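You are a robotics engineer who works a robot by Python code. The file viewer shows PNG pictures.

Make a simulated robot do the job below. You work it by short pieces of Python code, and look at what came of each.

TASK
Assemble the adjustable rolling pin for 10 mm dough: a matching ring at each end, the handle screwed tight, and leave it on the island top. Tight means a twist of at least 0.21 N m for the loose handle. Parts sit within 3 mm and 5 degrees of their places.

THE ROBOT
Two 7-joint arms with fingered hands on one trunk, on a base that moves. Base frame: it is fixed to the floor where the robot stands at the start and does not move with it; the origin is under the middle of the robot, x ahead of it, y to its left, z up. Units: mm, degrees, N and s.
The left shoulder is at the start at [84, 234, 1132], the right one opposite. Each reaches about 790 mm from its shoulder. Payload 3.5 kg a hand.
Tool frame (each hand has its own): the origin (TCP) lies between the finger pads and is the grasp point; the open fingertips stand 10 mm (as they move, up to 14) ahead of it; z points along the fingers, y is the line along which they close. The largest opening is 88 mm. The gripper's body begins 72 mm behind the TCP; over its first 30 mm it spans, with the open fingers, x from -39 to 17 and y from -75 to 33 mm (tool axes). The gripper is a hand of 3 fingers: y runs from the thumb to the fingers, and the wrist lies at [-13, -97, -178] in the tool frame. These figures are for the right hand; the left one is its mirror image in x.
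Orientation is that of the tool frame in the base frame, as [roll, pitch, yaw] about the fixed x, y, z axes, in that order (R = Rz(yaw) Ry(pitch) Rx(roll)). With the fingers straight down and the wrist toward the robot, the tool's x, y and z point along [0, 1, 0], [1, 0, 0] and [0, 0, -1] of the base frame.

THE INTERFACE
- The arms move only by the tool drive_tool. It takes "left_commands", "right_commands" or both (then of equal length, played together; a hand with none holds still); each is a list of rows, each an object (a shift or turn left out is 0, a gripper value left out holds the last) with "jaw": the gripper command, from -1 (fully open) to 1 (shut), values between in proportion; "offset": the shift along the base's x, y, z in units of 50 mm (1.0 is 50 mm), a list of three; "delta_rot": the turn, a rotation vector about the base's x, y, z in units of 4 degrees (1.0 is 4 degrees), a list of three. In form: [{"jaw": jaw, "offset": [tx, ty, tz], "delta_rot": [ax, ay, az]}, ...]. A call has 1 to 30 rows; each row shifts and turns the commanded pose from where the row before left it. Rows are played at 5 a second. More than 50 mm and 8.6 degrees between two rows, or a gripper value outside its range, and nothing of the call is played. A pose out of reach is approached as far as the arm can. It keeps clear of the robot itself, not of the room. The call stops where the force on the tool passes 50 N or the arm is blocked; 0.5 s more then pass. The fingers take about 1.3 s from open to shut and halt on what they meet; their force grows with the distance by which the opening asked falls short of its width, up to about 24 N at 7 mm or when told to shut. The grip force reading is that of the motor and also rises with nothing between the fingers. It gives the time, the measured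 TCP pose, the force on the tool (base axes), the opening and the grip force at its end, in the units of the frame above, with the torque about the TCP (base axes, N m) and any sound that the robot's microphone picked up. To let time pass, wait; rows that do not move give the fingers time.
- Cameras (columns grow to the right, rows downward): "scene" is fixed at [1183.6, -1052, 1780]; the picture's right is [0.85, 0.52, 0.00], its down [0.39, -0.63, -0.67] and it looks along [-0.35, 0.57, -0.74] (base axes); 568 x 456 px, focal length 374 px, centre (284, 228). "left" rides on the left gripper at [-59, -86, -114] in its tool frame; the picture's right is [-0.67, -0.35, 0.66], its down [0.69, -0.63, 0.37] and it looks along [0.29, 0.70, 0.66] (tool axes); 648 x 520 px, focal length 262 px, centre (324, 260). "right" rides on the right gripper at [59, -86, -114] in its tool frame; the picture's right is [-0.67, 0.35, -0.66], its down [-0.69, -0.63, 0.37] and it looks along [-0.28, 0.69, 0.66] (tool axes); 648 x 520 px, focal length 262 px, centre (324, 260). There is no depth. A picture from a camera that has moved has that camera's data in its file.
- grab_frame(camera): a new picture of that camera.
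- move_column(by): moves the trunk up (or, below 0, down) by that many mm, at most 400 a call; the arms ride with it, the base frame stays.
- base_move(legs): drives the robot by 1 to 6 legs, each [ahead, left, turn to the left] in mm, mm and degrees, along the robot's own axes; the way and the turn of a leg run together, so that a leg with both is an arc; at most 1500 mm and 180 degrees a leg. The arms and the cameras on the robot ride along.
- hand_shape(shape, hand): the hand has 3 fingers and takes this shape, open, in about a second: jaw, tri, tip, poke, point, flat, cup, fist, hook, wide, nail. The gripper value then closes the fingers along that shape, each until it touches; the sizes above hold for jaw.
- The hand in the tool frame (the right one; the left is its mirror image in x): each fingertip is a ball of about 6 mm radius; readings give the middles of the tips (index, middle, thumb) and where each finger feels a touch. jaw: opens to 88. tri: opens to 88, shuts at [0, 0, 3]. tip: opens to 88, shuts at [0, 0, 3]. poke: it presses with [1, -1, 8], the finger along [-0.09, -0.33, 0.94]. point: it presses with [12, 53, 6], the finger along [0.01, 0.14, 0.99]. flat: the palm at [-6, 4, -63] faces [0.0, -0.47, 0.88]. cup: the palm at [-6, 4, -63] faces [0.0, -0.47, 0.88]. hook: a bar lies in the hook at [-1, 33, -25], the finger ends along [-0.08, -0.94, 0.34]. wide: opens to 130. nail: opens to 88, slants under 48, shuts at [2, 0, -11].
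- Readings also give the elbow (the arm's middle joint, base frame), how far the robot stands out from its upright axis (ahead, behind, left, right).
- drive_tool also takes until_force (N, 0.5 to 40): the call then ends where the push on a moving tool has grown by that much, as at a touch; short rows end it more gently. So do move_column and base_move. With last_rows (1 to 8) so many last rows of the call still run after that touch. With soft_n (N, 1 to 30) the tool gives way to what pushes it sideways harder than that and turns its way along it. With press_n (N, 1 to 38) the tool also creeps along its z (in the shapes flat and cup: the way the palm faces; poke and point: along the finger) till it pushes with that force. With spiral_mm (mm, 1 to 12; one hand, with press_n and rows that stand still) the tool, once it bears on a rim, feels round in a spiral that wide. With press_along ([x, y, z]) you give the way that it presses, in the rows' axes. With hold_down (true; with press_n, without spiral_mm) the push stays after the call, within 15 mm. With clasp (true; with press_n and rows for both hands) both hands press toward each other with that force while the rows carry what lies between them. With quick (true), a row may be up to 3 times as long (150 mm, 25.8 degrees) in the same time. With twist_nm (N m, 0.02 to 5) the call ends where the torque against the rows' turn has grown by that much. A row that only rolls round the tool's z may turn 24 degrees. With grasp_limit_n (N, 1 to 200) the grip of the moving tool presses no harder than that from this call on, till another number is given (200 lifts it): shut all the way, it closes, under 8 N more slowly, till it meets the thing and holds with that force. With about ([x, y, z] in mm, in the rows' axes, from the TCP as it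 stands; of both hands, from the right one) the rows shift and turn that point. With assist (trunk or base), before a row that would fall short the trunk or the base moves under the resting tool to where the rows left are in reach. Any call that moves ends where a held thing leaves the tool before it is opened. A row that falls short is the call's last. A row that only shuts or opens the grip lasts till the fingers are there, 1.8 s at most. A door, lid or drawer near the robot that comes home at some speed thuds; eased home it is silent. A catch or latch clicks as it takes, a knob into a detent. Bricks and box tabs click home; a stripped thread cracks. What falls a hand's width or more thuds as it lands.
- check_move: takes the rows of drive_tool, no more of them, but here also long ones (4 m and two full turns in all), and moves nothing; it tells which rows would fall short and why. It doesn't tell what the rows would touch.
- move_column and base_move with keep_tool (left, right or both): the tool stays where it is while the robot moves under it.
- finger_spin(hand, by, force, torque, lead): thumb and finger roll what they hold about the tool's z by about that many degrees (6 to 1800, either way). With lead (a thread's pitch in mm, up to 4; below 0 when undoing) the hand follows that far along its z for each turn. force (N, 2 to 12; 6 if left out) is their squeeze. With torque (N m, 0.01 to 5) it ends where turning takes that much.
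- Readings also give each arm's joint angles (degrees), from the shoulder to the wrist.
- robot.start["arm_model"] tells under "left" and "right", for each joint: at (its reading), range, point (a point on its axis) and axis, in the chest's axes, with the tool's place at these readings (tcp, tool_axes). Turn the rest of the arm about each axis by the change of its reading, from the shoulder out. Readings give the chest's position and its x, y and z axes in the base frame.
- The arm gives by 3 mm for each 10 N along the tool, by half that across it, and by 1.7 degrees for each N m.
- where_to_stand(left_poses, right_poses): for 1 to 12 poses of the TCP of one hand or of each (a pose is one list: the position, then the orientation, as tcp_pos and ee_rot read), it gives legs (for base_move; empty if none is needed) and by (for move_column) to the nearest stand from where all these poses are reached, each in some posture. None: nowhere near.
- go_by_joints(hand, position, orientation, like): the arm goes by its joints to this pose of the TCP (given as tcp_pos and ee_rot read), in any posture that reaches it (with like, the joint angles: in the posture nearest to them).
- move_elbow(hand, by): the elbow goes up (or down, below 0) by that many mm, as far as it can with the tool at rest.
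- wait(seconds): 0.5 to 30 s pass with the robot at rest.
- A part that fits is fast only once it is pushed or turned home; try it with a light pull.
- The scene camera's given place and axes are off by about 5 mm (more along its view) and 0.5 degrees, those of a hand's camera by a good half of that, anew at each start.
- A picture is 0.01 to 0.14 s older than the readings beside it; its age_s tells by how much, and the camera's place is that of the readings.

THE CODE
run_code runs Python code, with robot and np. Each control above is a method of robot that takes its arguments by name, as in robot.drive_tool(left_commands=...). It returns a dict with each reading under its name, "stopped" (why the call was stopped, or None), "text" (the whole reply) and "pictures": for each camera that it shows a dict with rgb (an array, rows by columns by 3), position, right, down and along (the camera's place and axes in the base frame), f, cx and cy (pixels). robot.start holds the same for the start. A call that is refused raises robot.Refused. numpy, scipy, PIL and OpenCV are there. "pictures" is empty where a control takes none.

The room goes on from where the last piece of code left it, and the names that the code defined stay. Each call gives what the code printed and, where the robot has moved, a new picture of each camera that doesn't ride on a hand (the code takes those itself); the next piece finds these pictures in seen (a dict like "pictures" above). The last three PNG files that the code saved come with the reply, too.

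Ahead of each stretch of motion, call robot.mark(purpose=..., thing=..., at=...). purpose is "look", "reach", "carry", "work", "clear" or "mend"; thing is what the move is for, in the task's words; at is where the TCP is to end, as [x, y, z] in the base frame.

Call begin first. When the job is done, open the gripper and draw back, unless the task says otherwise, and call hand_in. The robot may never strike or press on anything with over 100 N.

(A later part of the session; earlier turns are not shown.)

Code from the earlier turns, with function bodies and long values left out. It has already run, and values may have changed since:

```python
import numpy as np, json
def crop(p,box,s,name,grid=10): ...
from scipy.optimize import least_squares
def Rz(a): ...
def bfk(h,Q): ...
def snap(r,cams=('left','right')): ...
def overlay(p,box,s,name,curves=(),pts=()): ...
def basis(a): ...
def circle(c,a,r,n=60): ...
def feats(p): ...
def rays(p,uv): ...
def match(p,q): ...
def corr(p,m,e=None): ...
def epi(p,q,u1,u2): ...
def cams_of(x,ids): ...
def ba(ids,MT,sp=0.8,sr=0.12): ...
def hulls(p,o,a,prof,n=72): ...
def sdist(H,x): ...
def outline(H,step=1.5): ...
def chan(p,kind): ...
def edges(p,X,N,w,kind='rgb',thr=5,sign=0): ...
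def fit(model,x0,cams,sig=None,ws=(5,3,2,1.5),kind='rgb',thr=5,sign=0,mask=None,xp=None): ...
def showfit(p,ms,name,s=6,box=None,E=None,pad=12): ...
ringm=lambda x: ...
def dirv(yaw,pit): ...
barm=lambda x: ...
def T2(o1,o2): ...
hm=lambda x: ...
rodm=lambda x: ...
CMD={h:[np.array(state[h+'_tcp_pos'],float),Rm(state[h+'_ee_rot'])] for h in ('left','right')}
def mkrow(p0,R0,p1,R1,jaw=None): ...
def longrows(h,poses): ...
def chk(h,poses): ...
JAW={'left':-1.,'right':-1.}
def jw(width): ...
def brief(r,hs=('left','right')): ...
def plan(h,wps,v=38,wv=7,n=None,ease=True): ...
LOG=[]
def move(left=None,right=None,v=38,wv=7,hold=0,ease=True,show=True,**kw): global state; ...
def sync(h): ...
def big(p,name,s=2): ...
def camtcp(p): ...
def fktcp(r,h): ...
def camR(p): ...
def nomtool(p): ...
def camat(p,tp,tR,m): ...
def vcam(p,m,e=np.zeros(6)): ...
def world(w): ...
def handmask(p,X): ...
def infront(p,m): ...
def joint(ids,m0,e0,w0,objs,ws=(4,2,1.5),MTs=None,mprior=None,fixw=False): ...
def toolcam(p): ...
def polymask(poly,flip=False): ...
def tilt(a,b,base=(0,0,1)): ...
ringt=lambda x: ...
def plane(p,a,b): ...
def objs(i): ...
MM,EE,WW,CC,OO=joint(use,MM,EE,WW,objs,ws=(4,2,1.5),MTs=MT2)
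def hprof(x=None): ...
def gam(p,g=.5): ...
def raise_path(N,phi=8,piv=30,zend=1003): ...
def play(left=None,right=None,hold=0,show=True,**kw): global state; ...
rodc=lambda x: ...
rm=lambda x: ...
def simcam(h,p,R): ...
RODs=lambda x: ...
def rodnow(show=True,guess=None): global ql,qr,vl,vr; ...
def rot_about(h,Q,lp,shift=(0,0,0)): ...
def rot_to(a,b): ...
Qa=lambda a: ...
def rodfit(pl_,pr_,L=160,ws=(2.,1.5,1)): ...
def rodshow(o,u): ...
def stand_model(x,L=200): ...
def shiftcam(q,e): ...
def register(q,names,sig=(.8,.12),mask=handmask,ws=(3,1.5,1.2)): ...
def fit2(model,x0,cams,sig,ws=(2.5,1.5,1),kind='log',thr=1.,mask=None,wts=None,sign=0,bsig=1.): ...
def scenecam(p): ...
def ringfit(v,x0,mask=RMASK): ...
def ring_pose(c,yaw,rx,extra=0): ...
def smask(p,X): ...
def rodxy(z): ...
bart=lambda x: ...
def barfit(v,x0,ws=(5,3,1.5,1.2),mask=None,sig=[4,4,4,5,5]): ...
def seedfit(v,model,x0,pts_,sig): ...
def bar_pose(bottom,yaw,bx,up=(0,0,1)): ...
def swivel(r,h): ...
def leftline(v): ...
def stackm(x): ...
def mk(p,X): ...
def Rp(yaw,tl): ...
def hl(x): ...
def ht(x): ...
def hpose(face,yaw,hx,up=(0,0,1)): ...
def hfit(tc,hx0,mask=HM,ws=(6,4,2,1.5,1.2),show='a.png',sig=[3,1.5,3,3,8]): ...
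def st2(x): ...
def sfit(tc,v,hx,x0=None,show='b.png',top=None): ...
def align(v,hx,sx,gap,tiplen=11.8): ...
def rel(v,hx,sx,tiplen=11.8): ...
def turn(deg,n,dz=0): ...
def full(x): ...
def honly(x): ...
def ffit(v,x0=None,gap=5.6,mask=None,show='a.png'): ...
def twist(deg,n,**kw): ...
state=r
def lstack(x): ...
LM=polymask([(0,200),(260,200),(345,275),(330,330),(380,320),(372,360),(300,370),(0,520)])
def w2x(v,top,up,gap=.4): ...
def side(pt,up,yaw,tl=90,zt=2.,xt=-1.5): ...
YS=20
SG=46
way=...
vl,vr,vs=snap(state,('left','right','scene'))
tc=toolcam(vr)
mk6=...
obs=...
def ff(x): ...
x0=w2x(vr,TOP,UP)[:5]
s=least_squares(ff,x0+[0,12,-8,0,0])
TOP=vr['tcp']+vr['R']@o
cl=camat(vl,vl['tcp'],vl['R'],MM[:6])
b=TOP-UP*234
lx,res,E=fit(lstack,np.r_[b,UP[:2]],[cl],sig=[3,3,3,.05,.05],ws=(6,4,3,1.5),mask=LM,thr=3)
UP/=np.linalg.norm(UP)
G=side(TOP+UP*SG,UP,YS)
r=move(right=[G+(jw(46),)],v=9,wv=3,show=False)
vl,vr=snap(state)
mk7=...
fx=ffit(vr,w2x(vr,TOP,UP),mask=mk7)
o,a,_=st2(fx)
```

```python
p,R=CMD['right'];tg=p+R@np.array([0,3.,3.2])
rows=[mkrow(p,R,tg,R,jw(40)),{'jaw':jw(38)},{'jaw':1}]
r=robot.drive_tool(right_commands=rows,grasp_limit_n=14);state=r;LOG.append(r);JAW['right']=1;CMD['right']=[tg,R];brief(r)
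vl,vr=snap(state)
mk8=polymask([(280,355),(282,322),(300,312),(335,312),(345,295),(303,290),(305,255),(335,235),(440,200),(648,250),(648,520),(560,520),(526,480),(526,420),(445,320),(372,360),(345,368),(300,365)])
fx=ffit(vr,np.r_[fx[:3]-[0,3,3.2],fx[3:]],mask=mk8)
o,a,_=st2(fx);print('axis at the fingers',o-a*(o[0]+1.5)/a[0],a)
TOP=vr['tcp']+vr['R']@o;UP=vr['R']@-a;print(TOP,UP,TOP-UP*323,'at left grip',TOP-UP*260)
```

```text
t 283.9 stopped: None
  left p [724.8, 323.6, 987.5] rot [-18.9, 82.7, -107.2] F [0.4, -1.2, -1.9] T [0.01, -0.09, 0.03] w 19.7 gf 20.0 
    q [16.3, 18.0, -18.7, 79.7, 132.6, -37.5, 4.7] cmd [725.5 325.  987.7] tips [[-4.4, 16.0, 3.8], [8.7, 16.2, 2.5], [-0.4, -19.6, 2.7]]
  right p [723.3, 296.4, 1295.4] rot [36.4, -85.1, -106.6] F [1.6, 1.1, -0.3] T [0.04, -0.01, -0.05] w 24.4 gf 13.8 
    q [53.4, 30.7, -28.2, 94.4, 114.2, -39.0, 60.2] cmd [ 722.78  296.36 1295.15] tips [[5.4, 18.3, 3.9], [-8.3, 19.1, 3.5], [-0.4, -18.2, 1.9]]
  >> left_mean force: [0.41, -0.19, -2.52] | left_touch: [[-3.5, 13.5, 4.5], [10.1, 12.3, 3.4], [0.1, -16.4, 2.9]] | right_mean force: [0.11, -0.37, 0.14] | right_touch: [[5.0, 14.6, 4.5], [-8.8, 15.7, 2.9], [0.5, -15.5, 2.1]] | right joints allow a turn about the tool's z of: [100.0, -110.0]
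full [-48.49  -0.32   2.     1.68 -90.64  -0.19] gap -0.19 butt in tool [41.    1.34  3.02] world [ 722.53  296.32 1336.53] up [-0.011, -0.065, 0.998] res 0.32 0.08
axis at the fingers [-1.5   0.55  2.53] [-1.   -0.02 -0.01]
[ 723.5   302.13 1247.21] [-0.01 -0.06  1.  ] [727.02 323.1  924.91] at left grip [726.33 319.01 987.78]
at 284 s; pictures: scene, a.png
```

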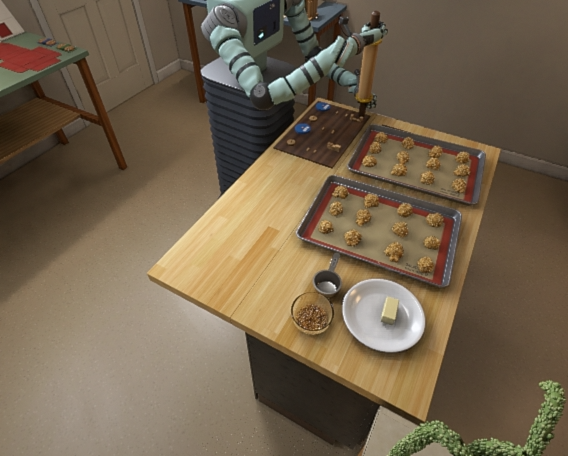

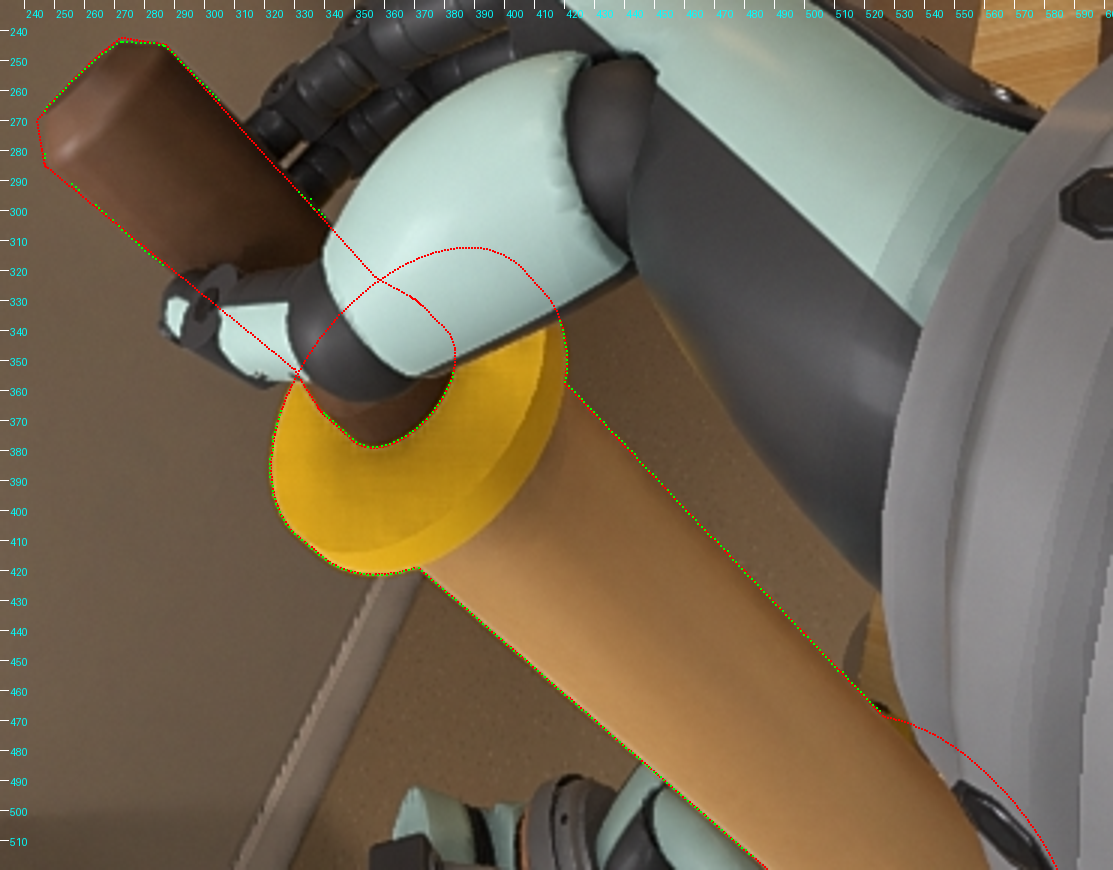

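```python
piv=TOP-UP*290;Q=rot_to(UP,[0,0,1.])
p,R=CMD['right'];tg=(piv+Q@(p-piv),Q@R)
robot.mark(purpose='mend',thing='rolling pin',at=[float(v) for v in tg[0]])
r=move(right=[tg],v=8,wv=2,show=False);brief(r)
vl,vr=snap(state);fx=ffit(vr,fx,mask=mk8,show=None)
o,a,_=st2(fx);lp=o-a*(o[0]+1.5)/a[0];print('axis at the fingers',lp,a)
if r['right_gripper_width']>20 and r['left_gripper_width']>17 and abs(lp[2]-2.5)<3:
    robot.mark(purpose='work',thing='loose handle',at=[float(v) for v in tg[0]])
    r=twist(8,4,twist_nm=0.3,grasp_limit_n=20)
    vl,vr=snap(state);fx=ffit(vr,fx,mask=mk8);crop(vl,(230,200,450,400),5,'l.png')
    o,a,_=st2(fx);print('axis at the fingers',o-a*(o[0]+1.5)/a[0],a)
```

```text
t 285.7 stopped: None
  left p [725.0, 323.8, 987.5] rot [-18.8, 82.7, -107.0] F [0.4, 0.0, -2.6] T [-0.01, -0.08, 0.03] w 19.7 gf 20.2 
    q [16.3, 18.0, -18.7, 79.8, 132.6, -37.5, 4.8] cmd [725.5 325.  987.7] tips [[-4.4, 16.0, 3.8], [8.7, 16.2, 2.5], [-0.4, -19.6, 2.7]]
  right p [726.5, 317.5, 1297.7] rot [40.6, -88.9, -110.8] F [-0.5, 0.2, -3.6] T [0.02, 0.02, -0.04] w 23.7 gf 14.0 
    q [58.2, 31.2, -32.4, 92.8, 110.2, -38.4, 66.1] cmd [ 726.46  318.31 1296.06] tips [[5.4, 18.3, 3.9], [-9.3, 18.4, 2.5], [-1.4, -18.3, 2.0]]
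  >> left_touch: [[-4.1, 12.5, 4.0], [8.8, 12.8, 3.2], [-0.2, -16.3, 2.7]] | right_touch: [[5.3, 14.7, 3.7], [-9.1, 15.1, 4.3], [-1.0, -14.8, 2.2]] | right joints allow a turn about the tool's z of: [100.0, -100.0]
full [-49.15  -0.28   1.87   1.48 -91.01  -0.28] gap -0.28 butt in tool [40.24  1.17  3.46] world [ 726.16  320.43 1338.  ] up [0.002, 0.004, 1.0] res 0.3 0.07
axis at the fingers [-1.5   0.49  2.71] [-1.   -0.02 -0.02]
t 286.7 stopped: None
  left p [724.7, 323.8, 987.4] rot [-18.7, 82.7, -107.3] F [-0.6, 0.7, -2.8] T [0.01, -0.07, -0.11] w 19.7 gf 19.9 
    q [16.4, 18.1, -18.7, 79.6, 132.8, -37.9, 4.8] cmd [725.5 325.  987.7] tips [[-4.4, 16.0, 3.8], [8.7, 16.2, 2.5], [-0.4, -19.6, 2.7]]
  right p [724.6, 319.5, 1295.8] rot [33.4, -89.1, -111.1] F [-0.7, -0.2, -1.7] T [-0.07, 0.03, 0.12] w 21.9 gf 19.7 
    q [58.6, 35.4, -37.3, 100.0, 87.2, -29.0, 86.8] cmd [ 726.07  318.27 1296.06] tips [[5.4, 18.3, 3.9], [-8.4, 19.6, 4.2], [-1.1, -18.2, 1.9]]
  >> left_touch: [[-3.5, 12.8, 4.1], [8.9, 13.1, 3.3], [-0.1, -16.0, 2.8]] | right_touch: [[5.2, 14.9, 4.2], [-9.4, 14.4, 4.0], [-0.8, -14.8, 1.7]] | right joints allow a turn about the tool's z of: [110.0, -10.0]
full [-48.76   0.59   1.59   1.06 -91.22  -0.37] gap -0.37 butt in tool [40.55  1.63  3.5 ] world [ 725.21  322.67 1336.4 ] up [0.001, 0.009, 1.0] res 0.27 0.1
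axis at the fingers [-1.5   1.14  2.6 ] [-1.   -0.01 -0.02]
at 287 s; pictures: scene, a.png, l.png
```

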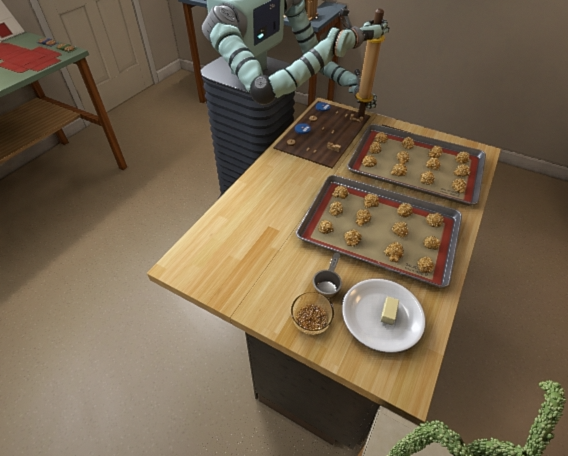

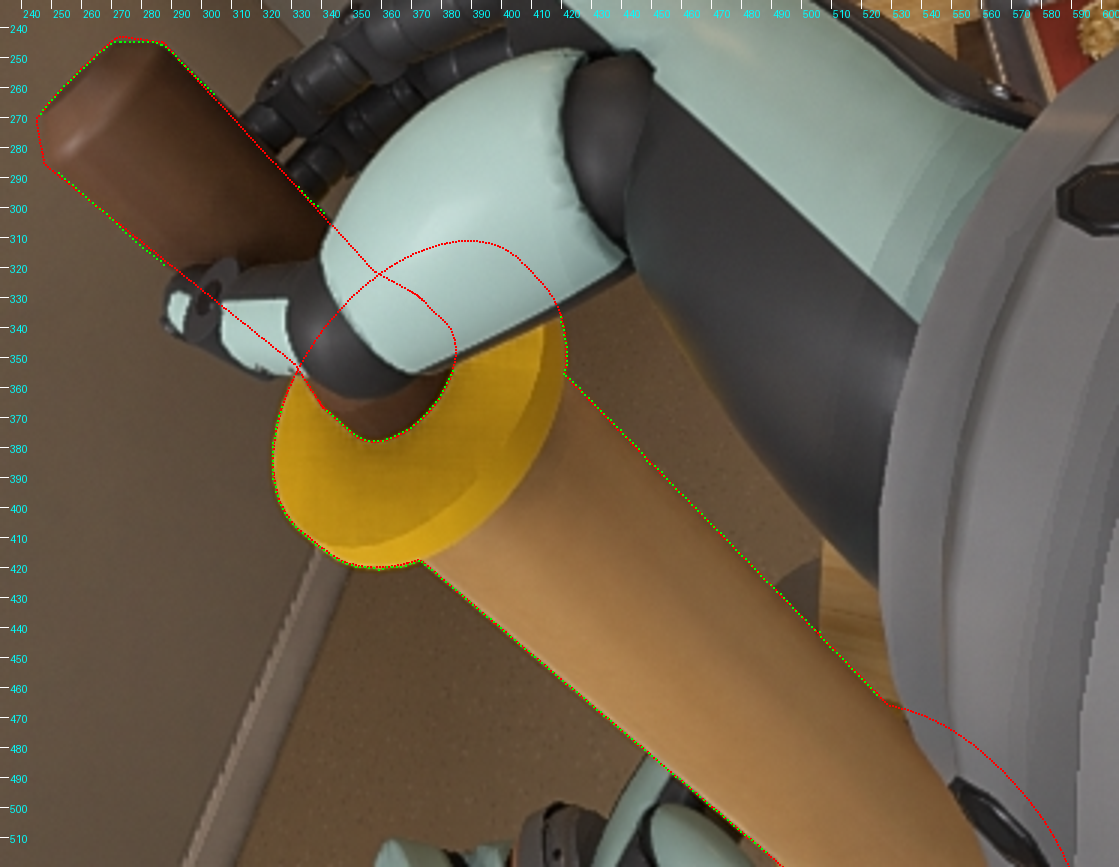

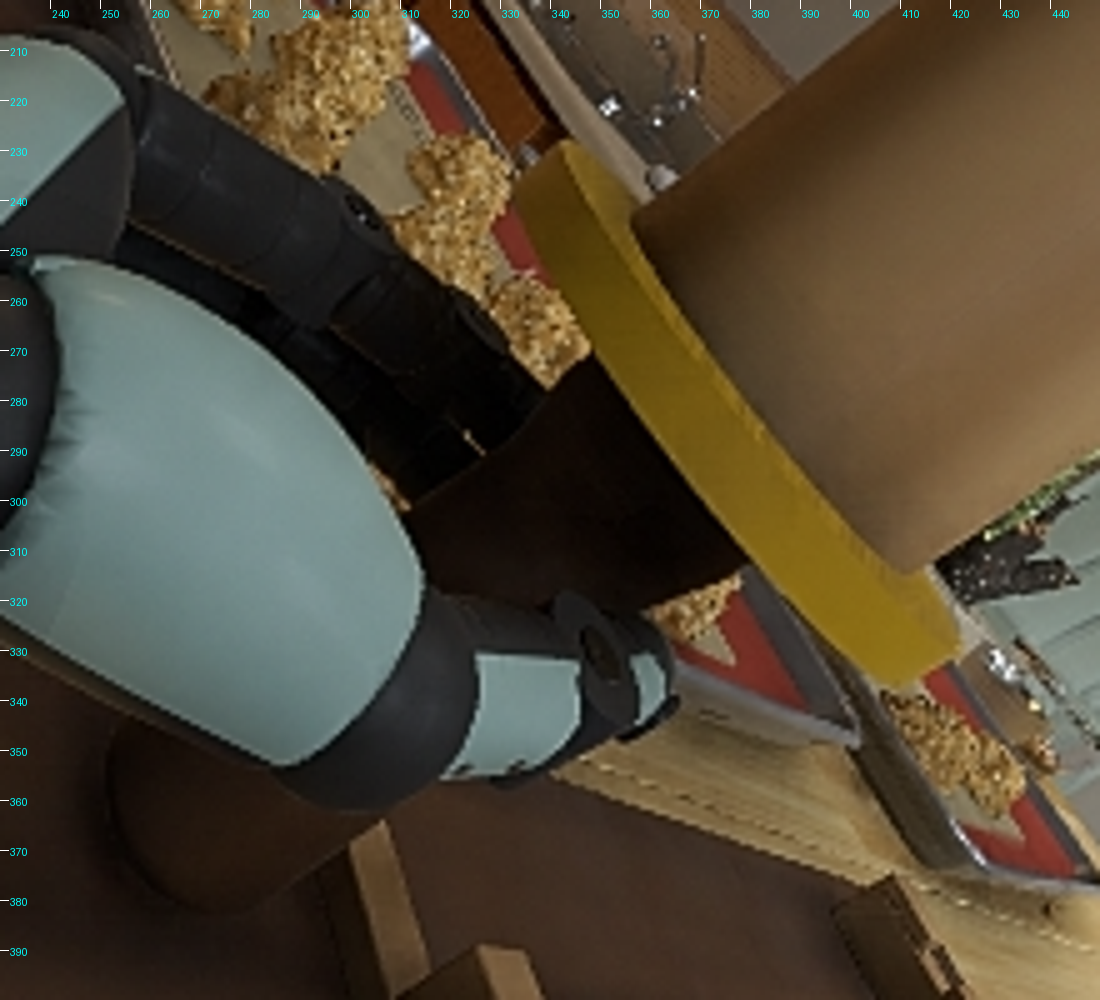

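```python
r=twist(10,5,twist_nm=0.2)
vl,vr=snap(state);fx=ffit(vr,fx,mask=mk8);crop(vl,(230,200,450,400),5,'l.png')
o,a,_=st2(fx);print('axis at the fingers',o-a*(o[0]+1.5)/a[0],a)
```

```text
t 288.6 stopped: None
  left p [724.6, 323.8, 987.4] rot [-18.5, 82.8, -107.4] F [-0.3, 0.2, -3.5] T [-0.01, -0.08, -0.26] w 19.5 gf 19.8 
    q [16.6, 18.1, -18.7, 79.4, 133.1, -38.3, 4.9] cmd [725.5 325.  987.7] tips [[-4.4, 16.0, 3.8], [9.0, 17.9, 2.8], [-0.2, -18.8, 1.9]]
  right p [724.1, 318.4, 1295.1] rot [65.9, -89.1, -153.4] F [-0.1, 0.0, -2.0] T [-0.01, 0.04, 0.27] w 21.8 gf 19.8 
    q [53.0, 29.5, -31.1, 107.4, 58.0, -39.4, 112.4] cmd [ 725.59  318.3  1296.06] tips [[5.3, 18.5, 4.0], [-9.7, 19.5, 4.0], [0.5, -16.5, 2.2]]
  >> left_touch: [[-3.5, 13.6, 3.6], [9.6, 13.8, 2.4], [0.6, -16.0, 3.4]] | right_touch: [[4.9, 14.8, 3.0], [-9.9, 14.7, 4.0], [-0.1, -13.5, 2.3]] | right joints allow a turn about the tool's z of: [110.0, -360.0]
full [-49.02   0.73   2.19   1.31 -90.74  -0.24] gap -0.24 butt in tool [40.42  2.02  3.35] world [ 725.4   321.55 1335.57] up [-0.0, 0.007, 1.0] res 0.31 0.12
axis at the fingers [-1.5   1.41  2.8 ] [-1.   -0.01 -0.01]
at 289 s; pictures: scene, a.png, l.png
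```

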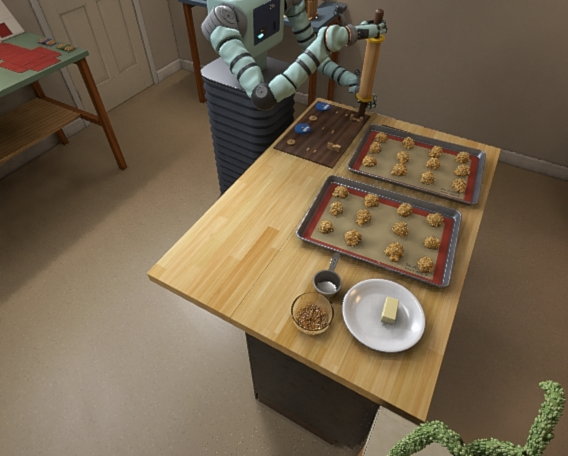

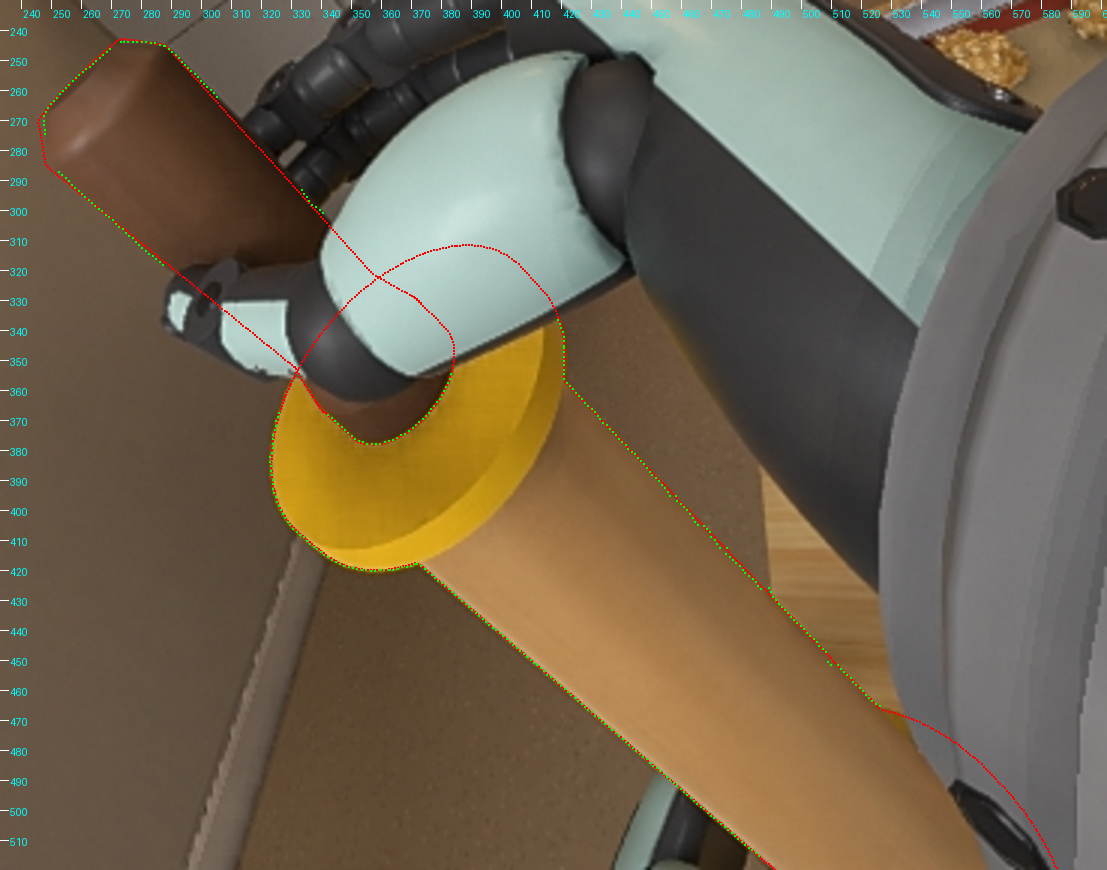

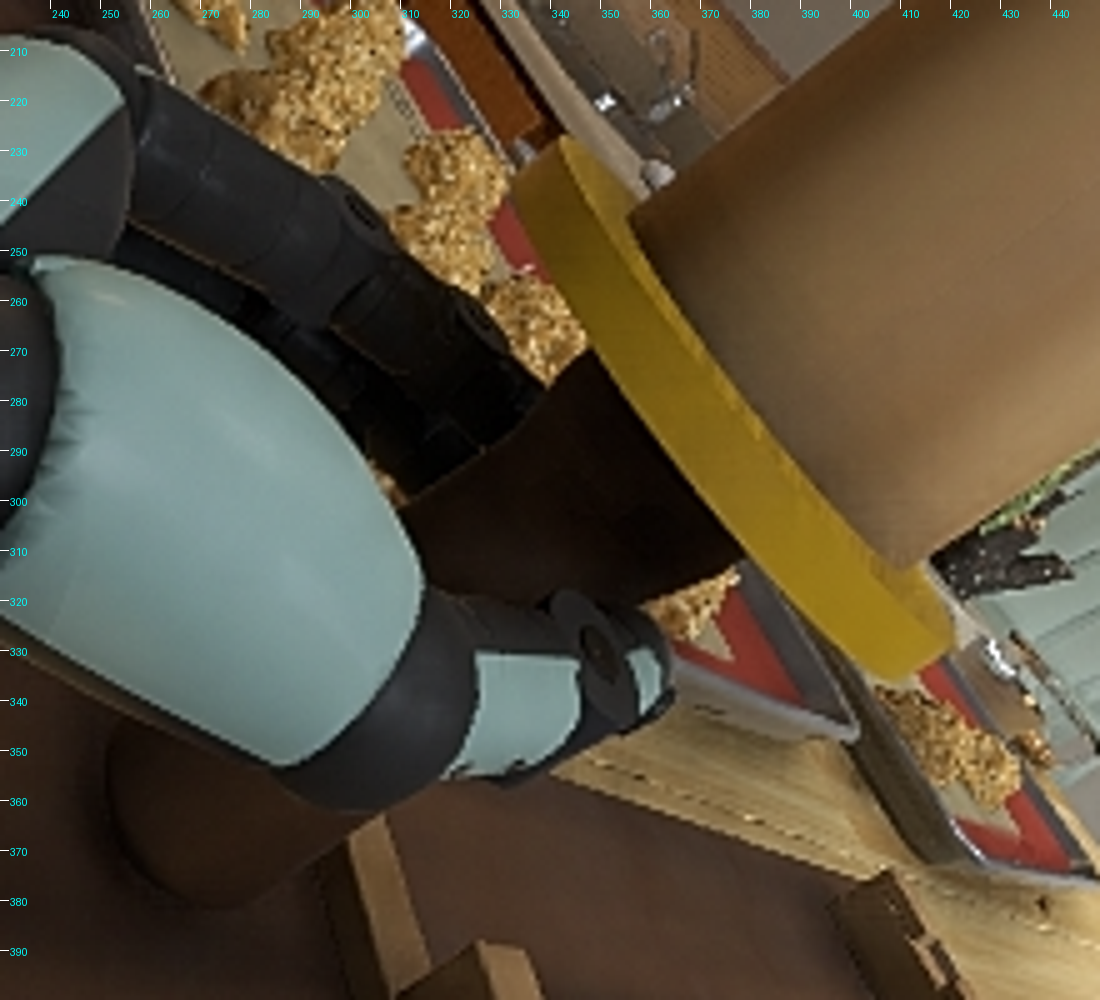

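```python
ps=[rot_about('right',Rz(-5*k/3),lp) for k in range(1,4)]
c=robot.check_move(right_commands=longrows('right',ps));print(c['text'])
if c['text'].startswith('every'):
    r=twist(5,3,twist_nm=0.12)
    vl,vr=snap(state);fx=ffit(vr,fx,mask=mk8);crop(vl,(230,200,450,400),5,'l.png')
    o,a,_=st2(fx);print('axis at the fingers',o-a*(o[0]+1.5)/a[0],a)
print([ (j['range']) for j in robot.start['arm_model']['right']['joints']] if 'joints' in robot.start['arm_model']['right'] else robot.start['arm_model']['right'])
```

```text
every row is in reach
right fingertips at the last pose, as now bent (base frame): [[743.0, 322.0, 1302.0], [744.0, 322.0, 1287.0], [708.0, 322.0, 1296.0]]
t 289.7 stopped: None
  left p [724.7, 323.8, 987.2] rot [-20.9, 82.8, -109.7] F [0.9, 0.6, -3.7] T [0.04, 0.0, -0.26] w 19.6 gf 19.6 
    q [16.6, 18.2, -18.9, 79.4, 133.0, -38.2, 5.1] cmd [725.5 325.  987.7] tips [[-6.6, 17.4, 4.4], [9.0, 17.9, 2.8], [0.4, -18.2, 1.7]]
  right p [724.5, 318.3, 1295.5] rot [56.7, -89.0, -149.0] F [0.0, -0.5, -1.6] T [-0.02, 0.02, 0.3] w 21.9 gf 19.8 
    q [50.7, 25.3, -28.5, 110.2, 49.3, -46.1, 119.2] cmd [ 725.35  318.35 1296.06] tips [[5.3, 18.5, 4.0], [-9.7, 19.5, 4.0], [0.5, -16.5, 2.2]]
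  >> left_touch: [[-6.3, 14.7, 3.9], [8.6, 15.5, 2.7], [-1.1, -15.0, 2.5]] | right_touch: [[5.2, 16.0, 3.2], [-10.0, 15.3, 3.0], [-0.4, -14.0, 2.6]] | right joints allow a turn about the tool's z of: [110.0, -360.0]
full [-48.77   0.7    1.96   1.43 -90.85  -0.35] gap -0.35 butt in tool [40.55  2.1   3.31] world [ 726.13  321.16 1336.11] up [0.001, 0.005, 1.0] res 0.25 0.1
axis at the fingers [-1.5   1.44  2.68] [-1.   -0.02 -0.02]
{'at': [133.2, 69.12, -71.51, 111.93, -120.2, 115.94, -145.11], 'range': [[-66.0, 170.0], [-23.0, 147.0], [-147.0, 147.0], [2.0, 144.0], [-164.0, 164.0], [-164.0, 164.0], [-172.0, 172.0]], 'point': [[36.3, -173.6, 0.7], [50.7, -231.1, 32.7], [91.2, -287.8, 90.3], [194.9, -397.6, 240.1], [222.7, -318.6, 286.8], [248.9, -132.7, 337.5], [289.2, -132.7, 300.1]], 'axis': [[-0.0008, -0.9555, 0.295], [0.6868, -0.215, -0.6944], [0.4476, -0.6276, 0.637], [-0.833, -0.0334, 0.5523], [0.1347, 0.9559, 0.2609], [0.0285, 0.711, -0.7026], [0.7324, 0.0013, -0.6809]], 'slides': [False, False, False, False, False, False, False], 'tcp': [375.4, -119.8, 179.4], 'tool_axes': [[-0.0008, 1.0, 0.001], [0.9845, 0.0007, 0.1752], [0.1752, 0.0011, -0.9845]]}
at 290 s; pictures: scene, a.png, l.png
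```

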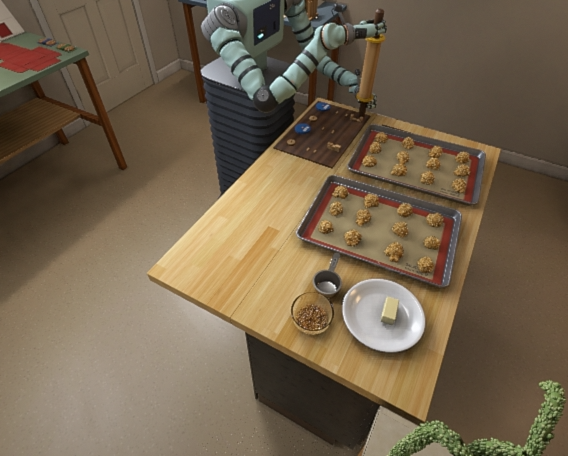

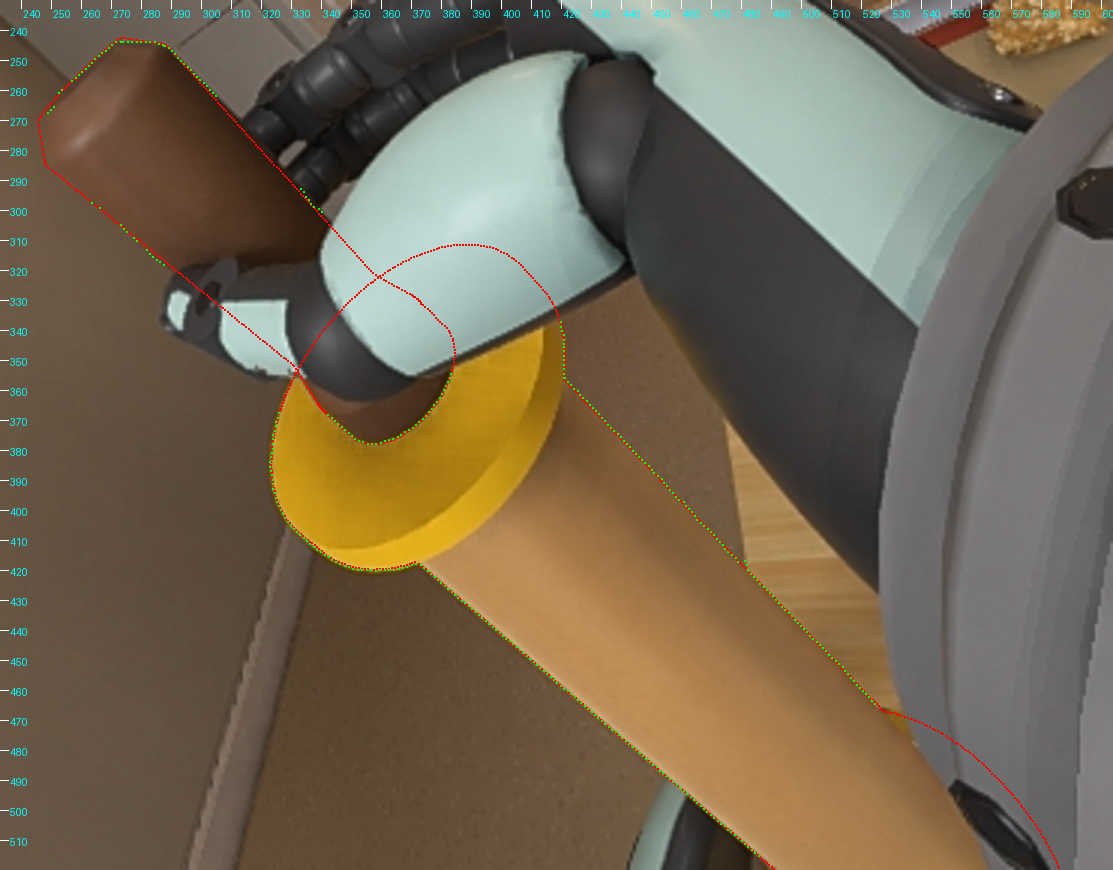

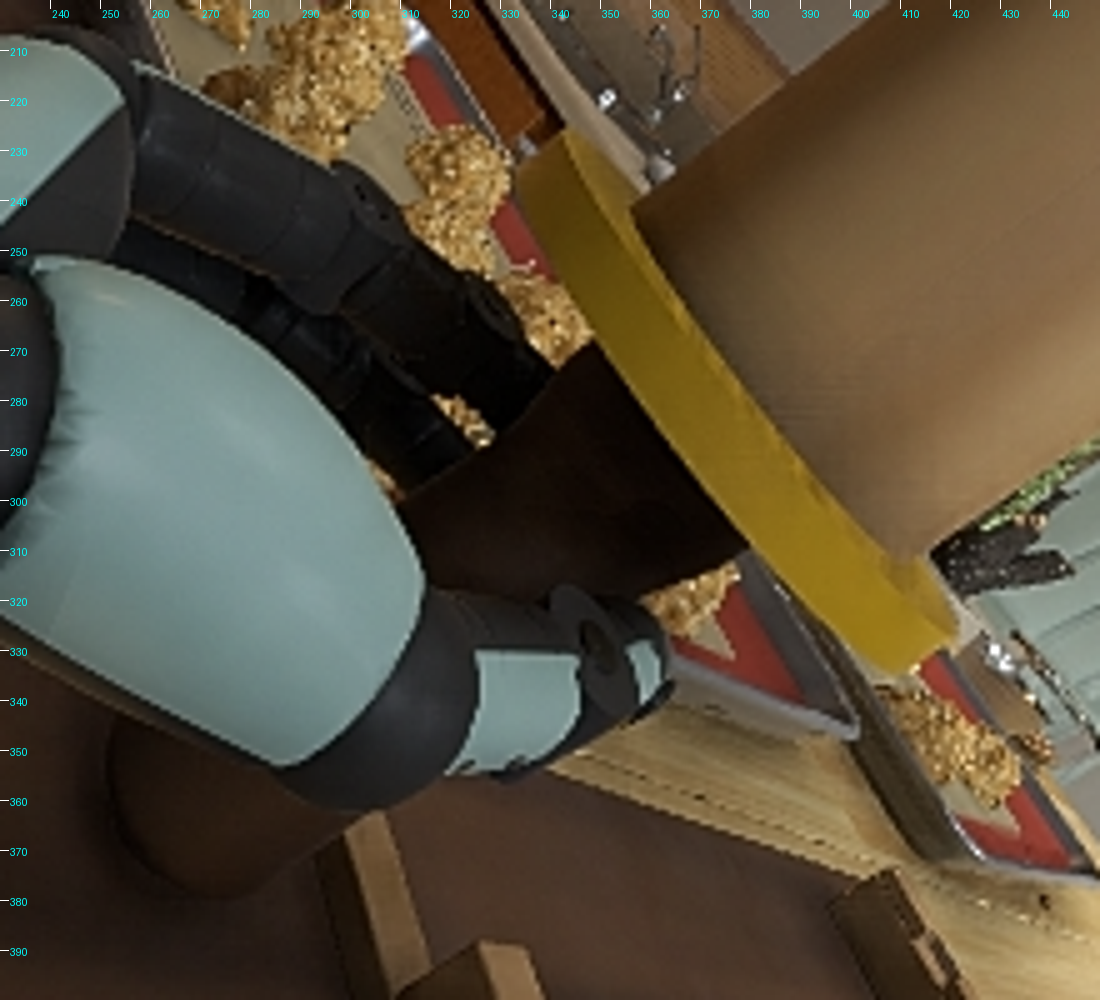

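```python
ps=[CMD['right']]+[rot_about('right',Rz(-4*k/3),lp) for k in range(1,4)]
ps=[tuple(x) for x in ps]
r=play(left=[tuple(CMD['left'])]*4,right=ps,grasp_limit_n=23.5,show=False);brief(r)
vl,vr=snap(state);fx=ffit(vr,fx,mask=mk8);crop(vl,(230,200,450,400),5,'l.png')
o,a,_=st2(fx);print('axis at the fingers',o-a*(o[0]+1.5)/a[0],a)
```

```text
t 291.5 stopped: None
  left p [724.9, 323.7, 989.0] rot [-19.1, 82.7, -107.6] F [-0.3, 1.3, -2.5] T [-0.03, -0.07, -0.35] w 20.7 gf 23.3 
    q [16.3, 18.0, -18.8, 79.8, 132.7, -37.6, 4.8] cmd [725.5 325.  987.7] tips [[-3.3, 16.7, 4.0], [10.5, 17.4, 2.9], [0.8, -17.9, 1.9]]
  right p [723.7, 318.3, 1295.6] rot [47.1, -88.9, -143.7] F [0.0, -1.1, -5.4] T [-0.07, 0.03, 0.36] w 21.9 gf 23.1 
    q [48.9, 21.8, -27.1, 112.5, 42.8, -51.5, 123.8] cmd [ 725.16  318.4  1296.06] tips [[5.0, 17.5, 3.2], [-8.6, 18.8, 4.4], [-1.3, -17.0, 2.8]]
  >> left_touch: [[-2.6, 13.4, 3.6], [10.4, 14.5, 2.1], [1.0, -15.2, 3.4]] | right_touch: [[4.5, 16.8, 2.8], [-8.7, 14.8, 3.0], [-1.1, -13.7, 2.2]] | left joints allow a turn about the tool's z of: [60.0, -140.0] | right joints allow a turn about the tool's z of: [50.0, -340.0]
full [-49.21   0.84   1.68   1.42 -91.17  -0.4 ] gap -0.40 butt in tool [40.07  2.24  3.52] world [ 725.7   321.08 1335.74] up [0.002, 0.007, 1.0] res 0.17 0.09
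axis at the fingers [-1.5   1.59  2.66] [-1.   -0.02 -0.02]
at 292 s; pictures: scene, a.png, l.png
```

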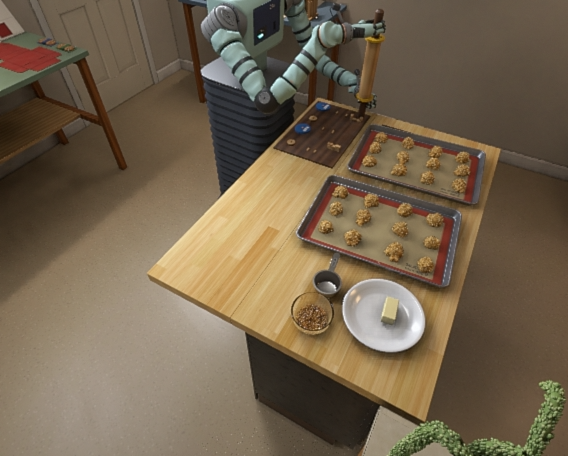

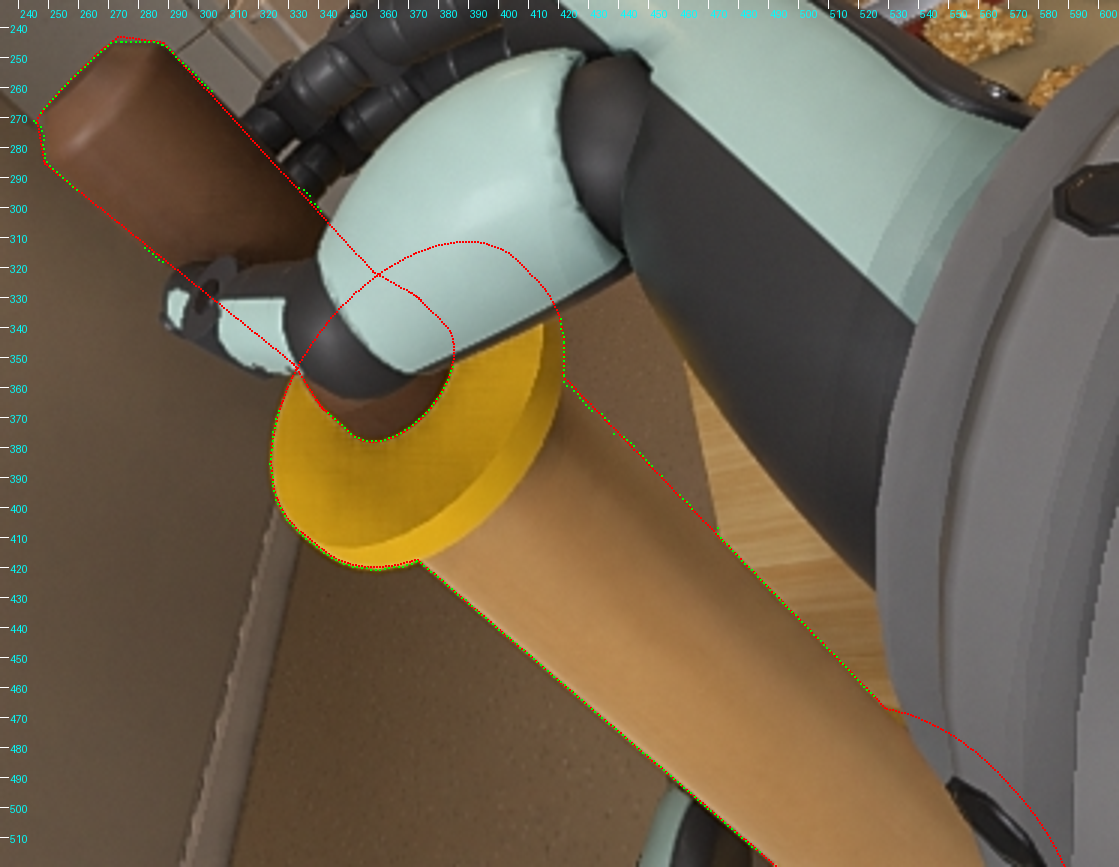

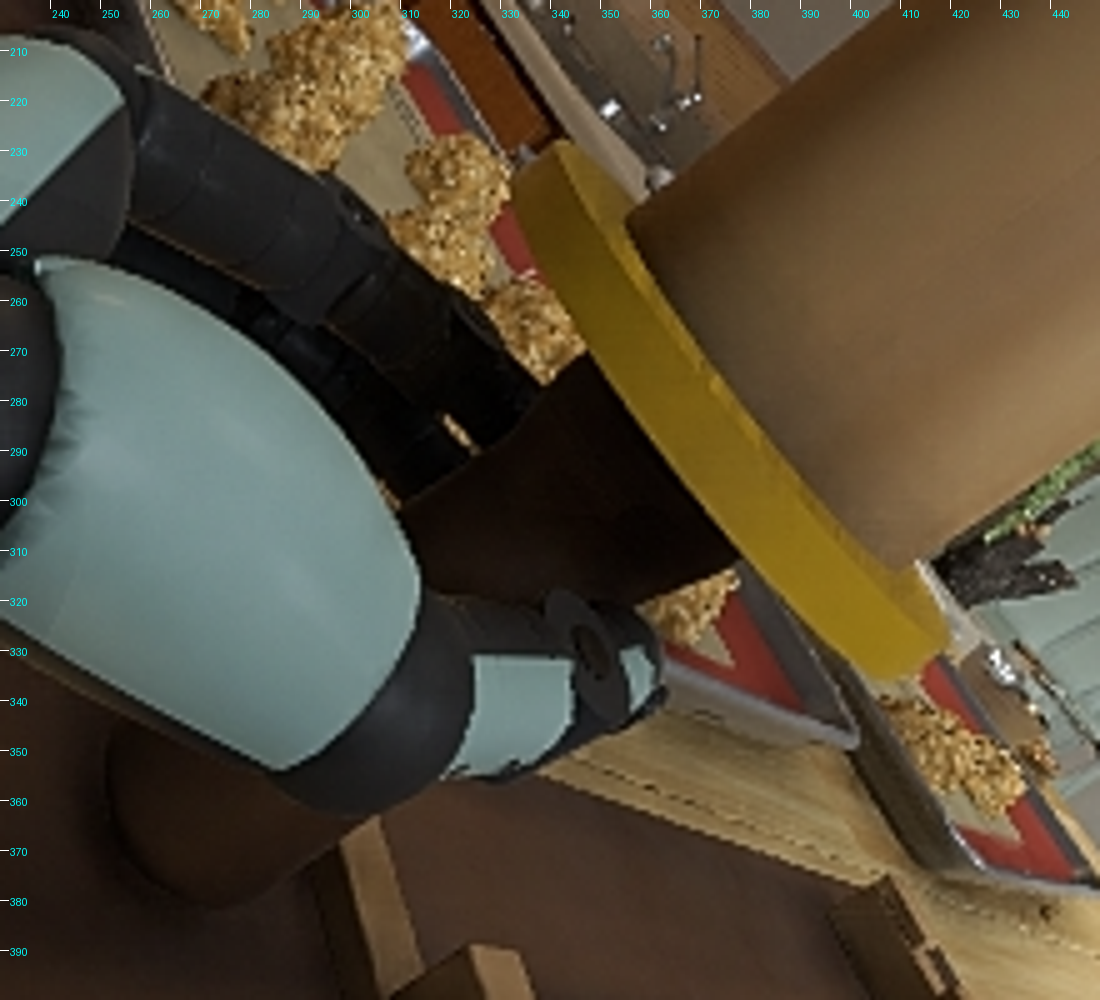

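```python
robot.mark(purpose='clear',thing='loose handle',at=[725,285,1290])
ps=[rot_about('right',Rz(15*k),lp,shift=(0,0,-1.2*k)) for k in (.15,.4,.65,.88,1)]
pl,Rl=CMD['left']
r=play(left=[(pl+[0,0,-1.2*k],Rl) for k in (.15,.4,.65,.88,1)],right=ps,show=False);brief(r)
r=robot.drive_tool(left_commands=[{'jaw':1}]*3,right_commands=[{'jaw':1}]*3,grasp_limit_n=14);state=r;LOG.append(r);brief(r)
vl,vr=snap(state);fx=ffit(vr,fx,mask=mk8,show=None)
o,a,_=st2(fx);TOP=vr['tcp']+vr['R']@o;UP=vr['R']@-a;print(TOP,UP,TOP-UP*323)
```

```text
t 293.0 stopped: None
  left p [726.2, 323.0, 988.5] rot [-19.3, 82.9, -107.3] F [0.1, 1.7, 2.2] T [-0.04, -0.11, 0.02] w 20.9 gf 23.4 
    q [16.2, 17.5, -18.6, 79.6, 132.4, -37.2, 4.3] cmd [725.5 325.  986.5] tips [[-3.2, 16.2, 4.1], [11.0, 16.5, 2.0], [1.2, -19.1, 1.7]]
  right p [725.6, 317.5, 1296.1] rot [50.3, -89.1, -132.4] F [0.6, 0.6, -1.7] T [-0.02, 0.0, 0.01] w 22.0 gf 23.4 
    q [57.1, 34.9, -36.5, 103.1, 71.8, -30.1, 100.6] cmd [ 725.88  318.27 1294.86] tips [[4.9, 17.3, 2.8], [-9.3, 18.4, 3.2], [0.0, -17.7, 2.2]]
  >> left_touch: [[-2.9, 13.1, 2.7], [10.1, 14.0, 2.3], [0.1, -16.2, 2.9]] | right_touch: [[4.8, 13.8, 3.0], [-9.0, 14.7, 3.5], [-0.7, -15.5, 1.8]] | left joints allow a turn about the tool's z of: [60.0, -140.0] | right joints allow a turn about the tool's z of: [110.0, -20.0]
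t 294.1 stopped: None
  left p [727.0, 322.9, 987.8] rot [-21.4, 82.8, -109.9] F [0.9, -0.2, -1.6] T [-0.01, 0.06, 0.01] w 21.1 gf 14.1 
    q [16.5, 17.8, -18.8, 79.4, 132.6, -37.7, 4.8] cmd [725.5 325.  986.5] tips [[-5.6, 15.8, 3.2], [10.3, 17.2, 3.5], [-0.3, -19.6, 4.1]]
  right p [725.5, 317.2, 1295.7] rot [50.3, -89.1, -132.4] F [0.7, -0.5, 0.3] T [0.01, -0.02, 0.05] w 22.2 gf 14.2 
    q [57.0, 34.8, -36.4, 103.3, 71.6, -30.3, 100.8] cmd [ 725.88  318.27 1294.86] tips [[5.2, 16.6, 3.3], [-9.3, 18.4, 3.2], [0.5, -19.2, 3.4]]
  >> left_mean force: [0.17, 0.36, -0.49] | left_touch: [[-6.4, 12.9, 2.9], [9.4, 13.0, 1.8], [-0.2, -15.9, 3.4]] | right_mean force: [0.1, -0.08, -0.43] | right_touch: [[6.1, 14.3, 2.6], [-9.5, 13.8, 3.4], [0.9, -15.1, 2.3]] | left joints allow a turn about the tool's z of: [60.0, -140.0] | right joints allow a turn about the tool's z of: [110.0, -20.0]
full [-48.2   -0.8    1.95   1.37 -91.08  -0.37] gap -0.37 butt in tool [41.11  0.54  3.65] world [ 725.1   320.41 1336.85] up [0.002, 0.009, 1.0] res 0.2 0.11
[ 724.95  319.58 1247.52] [0.   0.01 1.  ] [724.41 316.56 924.53]
at 294 s; pictures: scene
```

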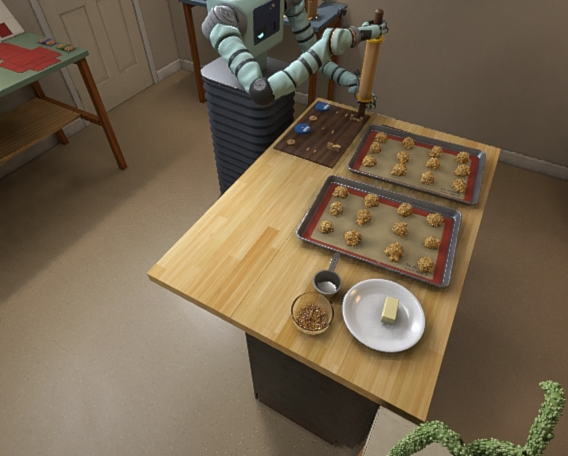

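```python
UPv=np.array([0.001,0.005,1.]);UPv/=np.linalg.norm(UPv)
BC=TOP-UPv*117
p,R=CMD['right'];zt=R[:,2]
GB=side(BC,UPv,6,90,zt=2.,xt=-1.5)
RB=GB[1]
way=[(p-zt*36+[0,0,-6],R,jw(80)),(np.array([729,272,1240.]),Rp(7,90),jw(82)),(GB[0]-RB[:,2]*34+[0,0,28],RB,jw(80)),GB+(jw(74),)]
PL=np.array([650,-290,915+35.])
def pinpose(c,tl,yaw=0): return side(np.array(c,float),[0,0,1.],yaw,tl,zt=2.,xt=-1.5)
carry=[pinpose(BC+[0,0,45],90,6),pinpose([705,215,1185],74,5),pinpose([670,-30,1130],32,2),pinpose([652,-250,1020],3,0),pinpose(PL+[0,0,20],0,0),pinpose(PL,0,0)]
c=robot.check_move(right_commands=longrows('right',[w[:2] for w in way]+carry));print(c['text'])
vs,=snap(state,('scene',));sc=scenecam(vs)
pm=(PL+[0,205,0],[0,-1,0],[(88-s,r) for s,r in hprof()][::-1]+[(88,35),(95,35),(95,25),(315,25),(315,35),(322,35)]+[(322+s,r) for s,r in hprof()])
showfit(sc,[pm],'s.png',s=4,box=(130,90,400,330))
```

```text
every row is in reach
right fingertips at the last pose, as now bent (base frame): [[666.0, -282.0, 949.0], [667.0, -297.0, 949.0], [630.0, -287.0, 949.0]]
at 294 s; pictures: scene, s.png
```

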